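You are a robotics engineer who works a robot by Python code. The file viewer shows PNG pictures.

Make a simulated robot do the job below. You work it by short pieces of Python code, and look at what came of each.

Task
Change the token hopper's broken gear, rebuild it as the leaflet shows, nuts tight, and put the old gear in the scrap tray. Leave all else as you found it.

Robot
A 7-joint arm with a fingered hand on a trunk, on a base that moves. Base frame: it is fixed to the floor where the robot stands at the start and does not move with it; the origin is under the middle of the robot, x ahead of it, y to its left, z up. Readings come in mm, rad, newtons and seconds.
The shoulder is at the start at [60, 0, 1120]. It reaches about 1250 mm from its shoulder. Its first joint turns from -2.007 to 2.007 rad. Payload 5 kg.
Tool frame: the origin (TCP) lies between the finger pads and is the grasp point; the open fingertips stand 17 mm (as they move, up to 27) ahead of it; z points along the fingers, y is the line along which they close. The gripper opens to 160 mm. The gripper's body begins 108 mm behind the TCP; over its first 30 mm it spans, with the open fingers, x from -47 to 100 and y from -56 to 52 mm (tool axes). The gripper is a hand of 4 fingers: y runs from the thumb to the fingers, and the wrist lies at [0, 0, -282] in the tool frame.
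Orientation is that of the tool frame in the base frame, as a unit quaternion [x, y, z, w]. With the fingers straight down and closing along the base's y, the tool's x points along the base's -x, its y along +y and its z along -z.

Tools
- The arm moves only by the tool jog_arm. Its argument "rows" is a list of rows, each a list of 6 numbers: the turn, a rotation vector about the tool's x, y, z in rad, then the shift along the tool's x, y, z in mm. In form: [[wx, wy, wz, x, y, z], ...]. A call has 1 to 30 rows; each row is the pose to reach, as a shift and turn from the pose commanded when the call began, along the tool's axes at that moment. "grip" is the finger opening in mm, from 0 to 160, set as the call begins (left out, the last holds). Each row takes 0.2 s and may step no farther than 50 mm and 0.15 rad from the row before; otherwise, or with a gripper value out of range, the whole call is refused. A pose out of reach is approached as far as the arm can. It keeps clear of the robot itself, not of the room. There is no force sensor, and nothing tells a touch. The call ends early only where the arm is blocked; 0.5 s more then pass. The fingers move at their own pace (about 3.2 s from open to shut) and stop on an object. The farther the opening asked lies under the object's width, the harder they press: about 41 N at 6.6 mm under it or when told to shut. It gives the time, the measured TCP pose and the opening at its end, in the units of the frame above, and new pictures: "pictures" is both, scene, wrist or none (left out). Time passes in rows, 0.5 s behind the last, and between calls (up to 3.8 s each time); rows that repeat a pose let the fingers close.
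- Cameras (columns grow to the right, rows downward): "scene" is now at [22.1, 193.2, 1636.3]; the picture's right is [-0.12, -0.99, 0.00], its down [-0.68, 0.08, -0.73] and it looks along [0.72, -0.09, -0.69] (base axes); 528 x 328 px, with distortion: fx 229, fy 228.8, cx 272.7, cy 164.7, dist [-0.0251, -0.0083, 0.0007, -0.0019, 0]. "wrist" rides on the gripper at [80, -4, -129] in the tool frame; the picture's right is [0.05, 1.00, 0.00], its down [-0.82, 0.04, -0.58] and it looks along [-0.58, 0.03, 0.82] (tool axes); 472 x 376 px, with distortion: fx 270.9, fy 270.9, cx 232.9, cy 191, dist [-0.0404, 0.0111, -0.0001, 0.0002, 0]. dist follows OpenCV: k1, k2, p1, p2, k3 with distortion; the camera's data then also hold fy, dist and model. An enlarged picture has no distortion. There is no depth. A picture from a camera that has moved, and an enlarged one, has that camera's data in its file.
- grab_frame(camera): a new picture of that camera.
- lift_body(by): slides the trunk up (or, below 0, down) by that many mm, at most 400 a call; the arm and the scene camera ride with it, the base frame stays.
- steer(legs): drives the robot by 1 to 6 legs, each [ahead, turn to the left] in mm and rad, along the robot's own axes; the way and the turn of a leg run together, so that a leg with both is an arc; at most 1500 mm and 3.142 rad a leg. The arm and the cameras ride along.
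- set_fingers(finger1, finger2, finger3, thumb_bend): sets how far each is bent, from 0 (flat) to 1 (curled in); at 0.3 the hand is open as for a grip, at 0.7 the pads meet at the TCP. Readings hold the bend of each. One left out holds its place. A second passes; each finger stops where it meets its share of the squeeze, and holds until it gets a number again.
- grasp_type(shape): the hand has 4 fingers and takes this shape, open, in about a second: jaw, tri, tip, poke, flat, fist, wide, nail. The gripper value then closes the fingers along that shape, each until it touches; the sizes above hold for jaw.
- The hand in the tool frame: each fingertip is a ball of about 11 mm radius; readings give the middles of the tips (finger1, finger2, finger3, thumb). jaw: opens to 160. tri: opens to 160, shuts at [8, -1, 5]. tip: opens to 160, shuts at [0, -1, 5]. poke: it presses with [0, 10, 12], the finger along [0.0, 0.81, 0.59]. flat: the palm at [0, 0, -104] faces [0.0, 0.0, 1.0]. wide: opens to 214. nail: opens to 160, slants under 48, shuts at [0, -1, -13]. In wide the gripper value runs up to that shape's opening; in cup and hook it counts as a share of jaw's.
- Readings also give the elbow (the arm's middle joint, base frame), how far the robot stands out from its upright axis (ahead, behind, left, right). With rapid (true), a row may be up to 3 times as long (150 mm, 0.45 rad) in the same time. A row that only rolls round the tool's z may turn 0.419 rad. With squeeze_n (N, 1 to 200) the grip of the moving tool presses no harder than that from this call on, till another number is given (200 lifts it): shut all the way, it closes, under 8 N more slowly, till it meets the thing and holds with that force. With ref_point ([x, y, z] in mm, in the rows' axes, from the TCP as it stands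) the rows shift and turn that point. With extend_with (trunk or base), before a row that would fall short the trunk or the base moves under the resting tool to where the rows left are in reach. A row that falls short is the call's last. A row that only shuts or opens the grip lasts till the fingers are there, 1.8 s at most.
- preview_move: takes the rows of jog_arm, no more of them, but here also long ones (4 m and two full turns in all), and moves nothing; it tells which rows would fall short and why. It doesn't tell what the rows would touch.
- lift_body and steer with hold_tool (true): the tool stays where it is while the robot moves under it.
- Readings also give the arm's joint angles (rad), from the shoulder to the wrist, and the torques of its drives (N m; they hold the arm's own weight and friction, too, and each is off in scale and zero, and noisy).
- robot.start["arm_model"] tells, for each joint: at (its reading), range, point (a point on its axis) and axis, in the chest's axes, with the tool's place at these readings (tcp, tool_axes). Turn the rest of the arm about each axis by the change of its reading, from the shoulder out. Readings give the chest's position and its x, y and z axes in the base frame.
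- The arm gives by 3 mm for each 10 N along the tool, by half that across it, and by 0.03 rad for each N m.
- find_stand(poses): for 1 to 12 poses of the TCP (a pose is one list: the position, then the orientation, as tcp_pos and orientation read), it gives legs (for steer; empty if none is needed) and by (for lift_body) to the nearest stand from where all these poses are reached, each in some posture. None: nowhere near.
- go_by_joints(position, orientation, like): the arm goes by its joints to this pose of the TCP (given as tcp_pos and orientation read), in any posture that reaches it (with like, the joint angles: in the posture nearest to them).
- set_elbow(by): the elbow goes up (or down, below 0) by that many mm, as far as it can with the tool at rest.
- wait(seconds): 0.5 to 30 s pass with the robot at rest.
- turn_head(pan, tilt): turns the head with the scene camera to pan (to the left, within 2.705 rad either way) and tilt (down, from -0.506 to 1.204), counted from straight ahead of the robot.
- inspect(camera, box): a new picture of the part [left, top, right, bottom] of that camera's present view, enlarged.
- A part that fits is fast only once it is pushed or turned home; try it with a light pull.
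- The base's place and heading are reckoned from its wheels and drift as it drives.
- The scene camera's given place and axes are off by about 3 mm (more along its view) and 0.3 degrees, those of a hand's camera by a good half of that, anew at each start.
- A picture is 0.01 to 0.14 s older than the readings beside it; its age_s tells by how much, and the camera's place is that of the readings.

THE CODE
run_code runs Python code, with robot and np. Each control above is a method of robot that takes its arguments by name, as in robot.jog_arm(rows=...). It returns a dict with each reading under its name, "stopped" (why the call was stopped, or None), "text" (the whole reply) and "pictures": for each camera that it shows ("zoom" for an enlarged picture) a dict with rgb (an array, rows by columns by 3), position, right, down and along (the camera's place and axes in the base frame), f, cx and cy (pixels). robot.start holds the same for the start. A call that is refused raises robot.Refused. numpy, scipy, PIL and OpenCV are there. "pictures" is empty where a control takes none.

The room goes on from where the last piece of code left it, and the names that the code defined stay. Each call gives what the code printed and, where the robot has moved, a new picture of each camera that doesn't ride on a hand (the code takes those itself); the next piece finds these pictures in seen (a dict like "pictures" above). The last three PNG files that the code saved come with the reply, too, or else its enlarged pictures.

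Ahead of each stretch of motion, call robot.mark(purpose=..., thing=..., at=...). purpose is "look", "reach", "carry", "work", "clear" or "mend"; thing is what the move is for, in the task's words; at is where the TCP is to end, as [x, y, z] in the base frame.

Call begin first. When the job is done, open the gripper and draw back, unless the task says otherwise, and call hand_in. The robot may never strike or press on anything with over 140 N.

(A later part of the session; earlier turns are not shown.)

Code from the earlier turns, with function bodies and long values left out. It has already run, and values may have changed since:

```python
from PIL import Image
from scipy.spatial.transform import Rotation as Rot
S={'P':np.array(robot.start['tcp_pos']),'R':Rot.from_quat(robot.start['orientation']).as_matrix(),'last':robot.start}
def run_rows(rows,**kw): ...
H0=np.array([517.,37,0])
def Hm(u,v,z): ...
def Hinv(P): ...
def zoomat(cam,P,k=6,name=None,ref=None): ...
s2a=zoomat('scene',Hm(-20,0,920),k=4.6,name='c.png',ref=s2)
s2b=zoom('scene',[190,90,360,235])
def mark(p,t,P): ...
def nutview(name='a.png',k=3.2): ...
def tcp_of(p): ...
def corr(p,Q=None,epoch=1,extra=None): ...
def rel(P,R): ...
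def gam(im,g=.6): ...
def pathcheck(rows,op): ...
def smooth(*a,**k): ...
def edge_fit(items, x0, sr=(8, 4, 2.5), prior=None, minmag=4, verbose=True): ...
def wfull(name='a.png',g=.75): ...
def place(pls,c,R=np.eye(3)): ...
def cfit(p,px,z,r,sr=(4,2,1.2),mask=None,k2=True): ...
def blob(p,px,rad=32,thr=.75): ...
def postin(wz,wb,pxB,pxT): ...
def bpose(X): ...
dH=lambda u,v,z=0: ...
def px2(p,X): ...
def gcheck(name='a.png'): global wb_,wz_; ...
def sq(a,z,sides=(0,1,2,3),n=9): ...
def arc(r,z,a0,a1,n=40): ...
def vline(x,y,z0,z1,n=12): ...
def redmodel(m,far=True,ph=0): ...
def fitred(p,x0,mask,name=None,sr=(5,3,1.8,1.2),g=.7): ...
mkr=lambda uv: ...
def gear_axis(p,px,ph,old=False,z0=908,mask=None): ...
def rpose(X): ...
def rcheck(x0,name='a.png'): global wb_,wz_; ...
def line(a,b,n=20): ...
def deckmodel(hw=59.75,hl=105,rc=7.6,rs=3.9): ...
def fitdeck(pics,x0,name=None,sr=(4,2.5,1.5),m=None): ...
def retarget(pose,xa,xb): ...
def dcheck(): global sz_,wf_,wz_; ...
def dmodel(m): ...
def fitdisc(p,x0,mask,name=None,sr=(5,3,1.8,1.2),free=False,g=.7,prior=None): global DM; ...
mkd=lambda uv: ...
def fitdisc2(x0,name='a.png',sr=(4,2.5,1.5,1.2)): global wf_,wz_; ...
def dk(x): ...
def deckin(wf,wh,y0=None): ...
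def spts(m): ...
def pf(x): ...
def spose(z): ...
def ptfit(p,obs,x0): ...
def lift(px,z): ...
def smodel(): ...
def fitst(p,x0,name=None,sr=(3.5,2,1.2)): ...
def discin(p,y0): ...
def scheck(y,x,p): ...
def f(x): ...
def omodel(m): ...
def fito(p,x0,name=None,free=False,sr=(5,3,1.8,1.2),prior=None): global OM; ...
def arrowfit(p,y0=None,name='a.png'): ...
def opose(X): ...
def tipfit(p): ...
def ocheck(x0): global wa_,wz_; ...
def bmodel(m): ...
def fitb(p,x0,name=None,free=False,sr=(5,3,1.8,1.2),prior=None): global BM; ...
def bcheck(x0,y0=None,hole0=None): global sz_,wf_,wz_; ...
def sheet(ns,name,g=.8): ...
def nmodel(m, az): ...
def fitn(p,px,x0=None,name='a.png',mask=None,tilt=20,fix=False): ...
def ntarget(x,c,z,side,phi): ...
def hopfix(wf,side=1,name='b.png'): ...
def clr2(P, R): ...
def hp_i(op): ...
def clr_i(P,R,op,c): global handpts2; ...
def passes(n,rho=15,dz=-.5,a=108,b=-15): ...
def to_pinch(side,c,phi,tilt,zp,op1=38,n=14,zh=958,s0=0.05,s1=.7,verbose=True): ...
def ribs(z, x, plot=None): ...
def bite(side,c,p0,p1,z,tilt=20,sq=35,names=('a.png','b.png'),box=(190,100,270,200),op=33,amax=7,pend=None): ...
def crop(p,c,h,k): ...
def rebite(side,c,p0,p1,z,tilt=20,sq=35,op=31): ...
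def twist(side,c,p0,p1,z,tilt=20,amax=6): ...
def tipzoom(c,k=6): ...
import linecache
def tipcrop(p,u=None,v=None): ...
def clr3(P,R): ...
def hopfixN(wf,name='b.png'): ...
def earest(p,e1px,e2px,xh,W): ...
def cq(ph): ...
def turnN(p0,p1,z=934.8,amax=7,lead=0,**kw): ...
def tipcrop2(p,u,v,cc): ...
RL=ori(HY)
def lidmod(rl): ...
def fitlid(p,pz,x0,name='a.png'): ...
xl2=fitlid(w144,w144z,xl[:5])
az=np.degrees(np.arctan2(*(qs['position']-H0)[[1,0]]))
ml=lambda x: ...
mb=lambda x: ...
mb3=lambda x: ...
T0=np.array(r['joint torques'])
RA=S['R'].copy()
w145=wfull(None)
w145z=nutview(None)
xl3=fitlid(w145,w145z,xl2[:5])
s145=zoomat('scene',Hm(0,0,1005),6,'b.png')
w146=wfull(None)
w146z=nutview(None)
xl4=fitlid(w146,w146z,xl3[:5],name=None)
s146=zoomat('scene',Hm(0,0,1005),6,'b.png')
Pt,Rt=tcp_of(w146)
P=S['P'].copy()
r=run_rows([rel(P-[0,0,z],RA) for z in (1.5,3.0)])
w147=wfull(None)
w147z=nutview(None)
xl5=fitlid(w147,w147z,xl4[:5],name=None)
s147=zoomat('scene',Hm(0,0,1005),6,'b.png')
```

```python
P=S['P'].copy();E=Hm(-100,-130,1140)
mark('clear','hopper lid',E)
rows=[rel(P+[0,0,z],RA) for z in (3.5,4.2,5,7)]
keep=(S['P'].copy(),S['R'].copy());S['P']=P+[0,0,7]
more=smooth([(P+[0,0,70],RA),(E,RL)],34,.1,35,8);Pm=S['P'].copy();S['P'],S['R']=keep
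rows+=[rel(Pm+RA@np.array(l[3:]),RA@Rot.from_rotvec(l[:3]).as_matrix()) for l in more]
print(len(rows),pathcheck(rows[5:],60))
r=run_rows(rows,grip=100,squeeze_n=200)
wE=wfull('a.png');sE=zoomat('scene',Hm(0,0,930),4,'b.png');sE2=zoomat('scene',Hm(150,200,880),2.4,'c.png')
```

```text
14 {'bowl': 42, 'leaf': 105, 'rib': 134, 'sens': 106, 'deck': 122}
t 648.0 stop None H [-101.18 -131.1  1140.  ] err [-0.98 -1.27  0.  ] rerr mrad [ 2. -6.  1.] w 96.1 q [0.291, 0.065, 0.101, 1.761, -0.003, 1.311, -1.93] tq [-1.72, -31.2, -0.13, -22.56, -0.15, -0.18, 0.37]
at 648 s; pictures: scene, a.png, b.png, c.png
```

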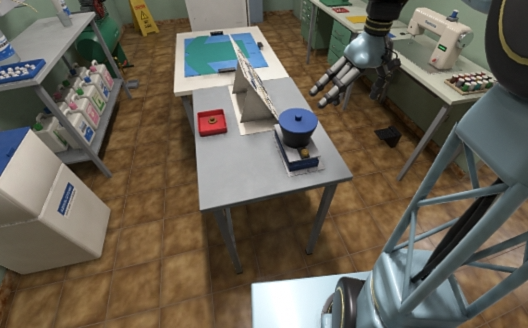

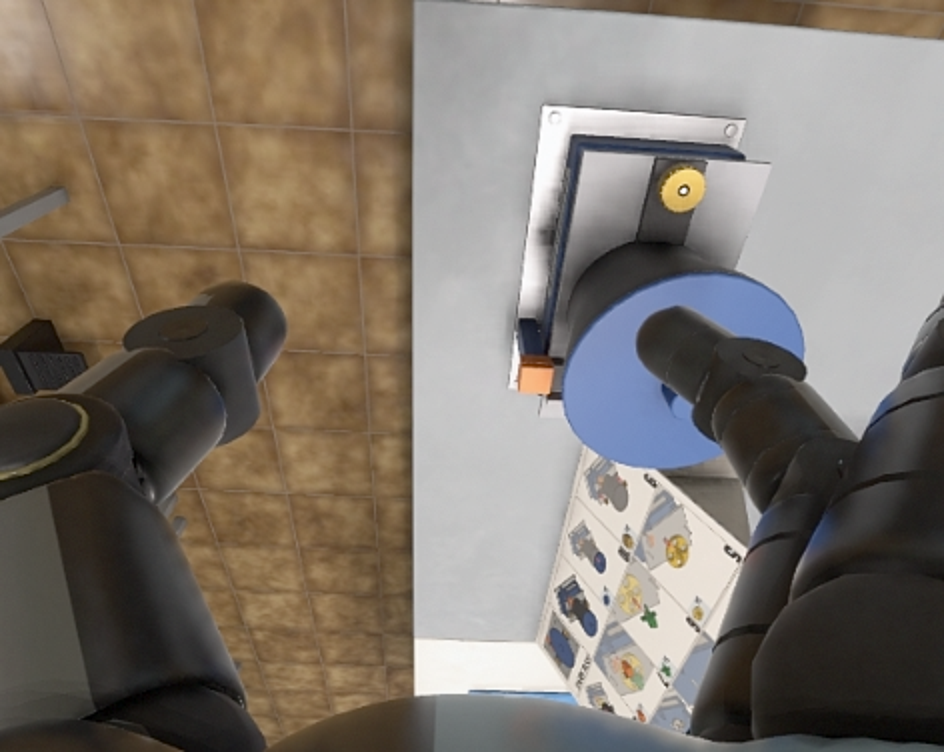

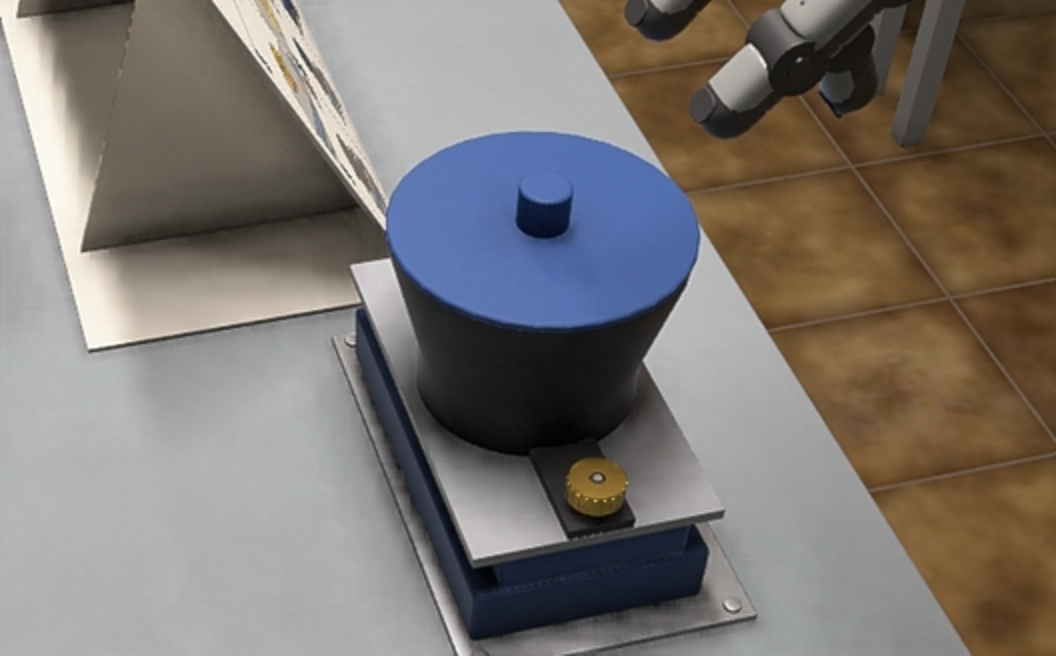

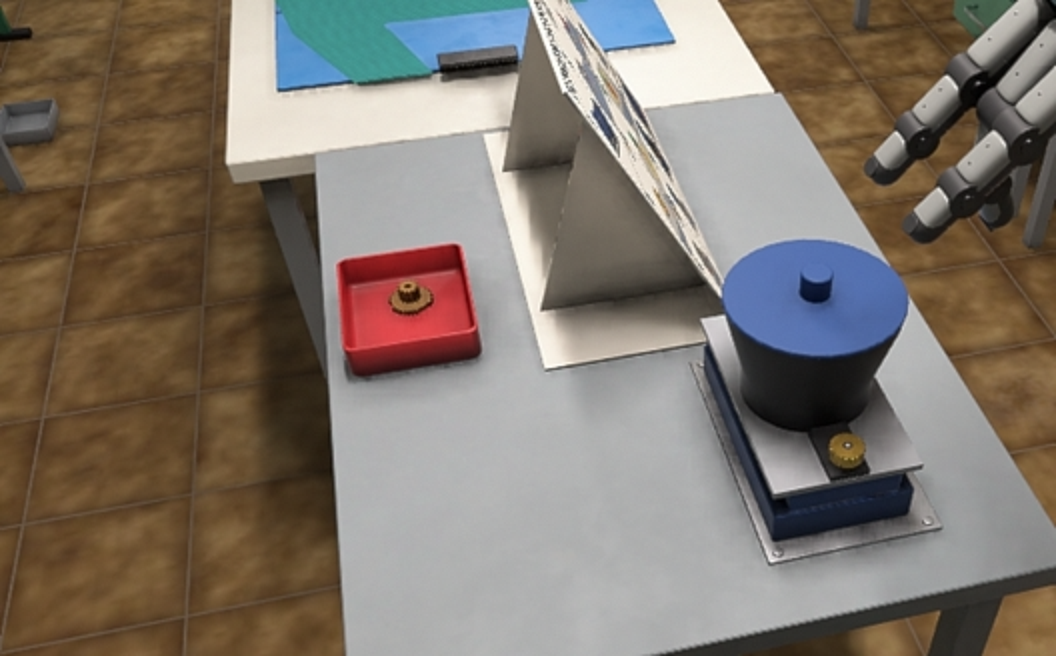

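```python
sF=zoomat('scene',Hm(0,0,1005),6,None);qs=corr(sF)
def ml2(x):
    Rg=Rot.from_rotvec(np.radians([x[2],x[3],0])).as_matrix()
    return place([arc(70.2,-22.6,az-85,az+85,60),arc(70.2,-20.3,az+100,az+260,60),arc(12,-.5,az+120,az+240,16)],np.r_[Hm(-.45,x[0],0)[:2],x[1]],Rg)
yy=edge_fit([(qs,ml2,None)],[.5,1029.5,0,0],sr=(4,2.5,1.2),minmag=2)
zo=zoomat('wrist',Hm(55,-68,925),6,'a.png');zn=zoomat('wrist',Hm(-92.4,0,935),6,'b.png')
Image.fromarray(np.hstack([s2b['rgb'][:328,:528],zoomat('scene',Hm(100,120,880),2.2)['rgb'][:328,:528]])).save('c.png')
```

```text
fit [   0.78 1031.44    0.32    1.15] n [124] med 0.31
at 648 s; pictures: a.png, b.png, c.png
```

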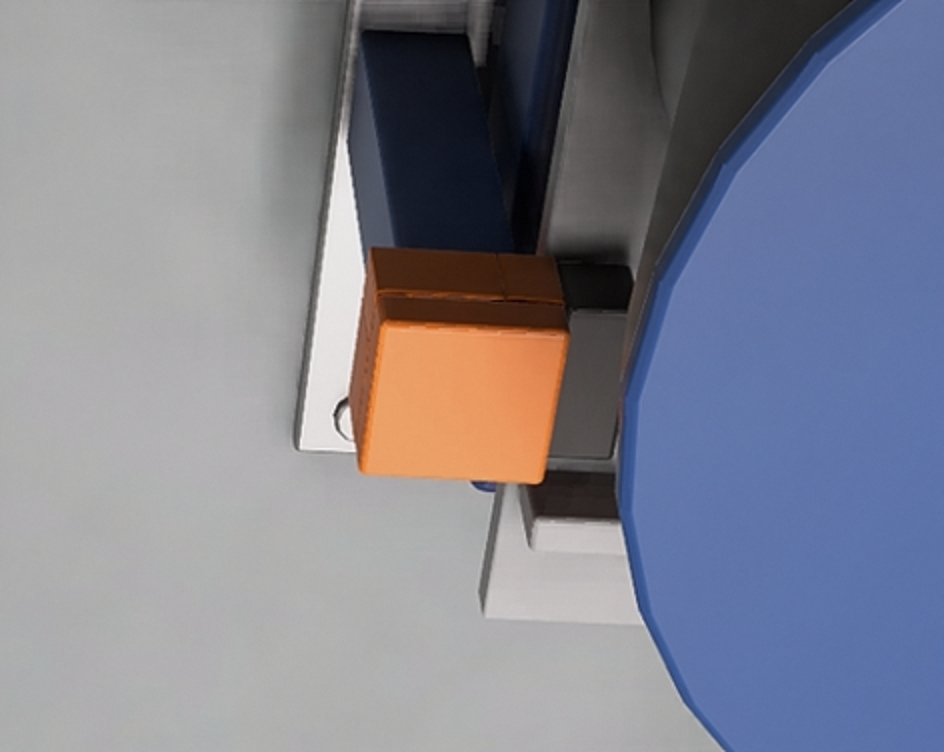

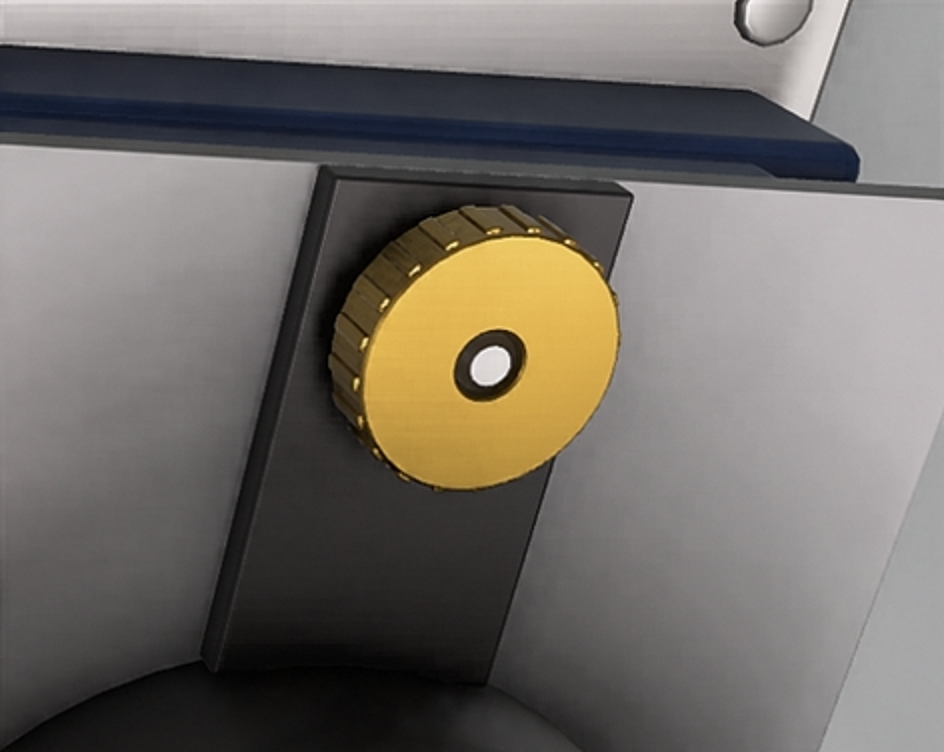

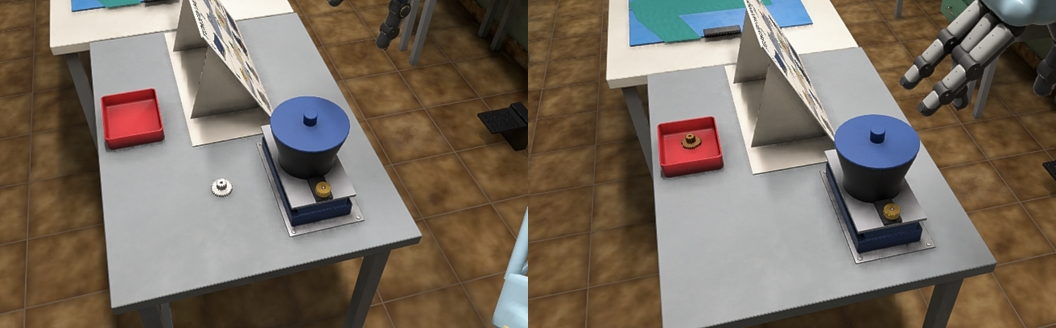

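```python
for n_,s_ in (('pressed',s147),('now',sF),('start',s2a)):
    qs=corr(s_);az=np.degrees(np.arctan2(*(qs['position']-H0)[[1,0]]));print(n_,np.round(qs['position']))
    try:
        edge_fit([(qs,lambda x:ml(np.r_[Hm(-.45,x[0],0)[:2],x[1]]),None)],[.5,1029.5],sr=(4,2.5,1.2),minmag=2)
        if n_!='pressed': edge_fit([(qs,ml2,None)],[.5,1029.5,0,0],sr=(4,2.5,1.2),minmag=2)
    except Exception as e: print(e)
Image.fromarray(np.vstack([gam(s147['rgb'],.6),gam(sF['rgb'],.6)])).resize((1056,1312),Image.BICUBIC).save('a.png')
```

```text
pressed [-123.  197. 1516.]
fit [   0.54 1029.81] n [93] med 0.28
now [-122.  197. 1516.]
fit [   1.06 1029.8 ] n [81] med 0.16
fit [   0.79 1031.44    0.32    1.15] n [124] med 0.31
start [-122.  197. 1636.]
fit [   0.15 1029.63] n [57] med 0.25
fit [  -0.11 1031.77    0.56    1.48] n [127] med 0.27
at 648 s; pictures: a.png
```

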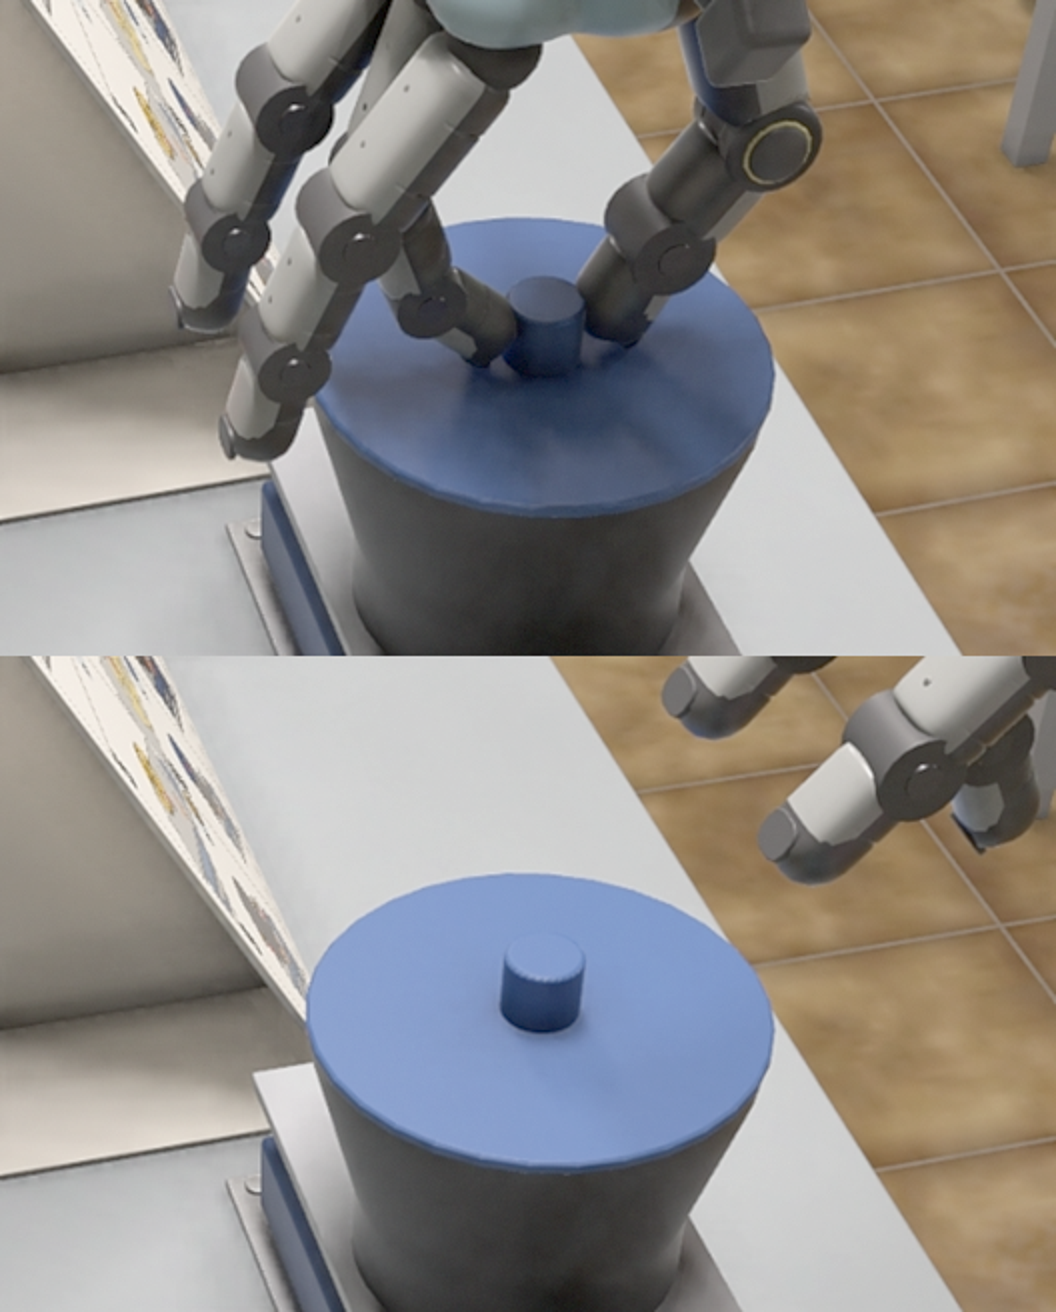

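Request:
hand_in()

```text
Handed in.
```

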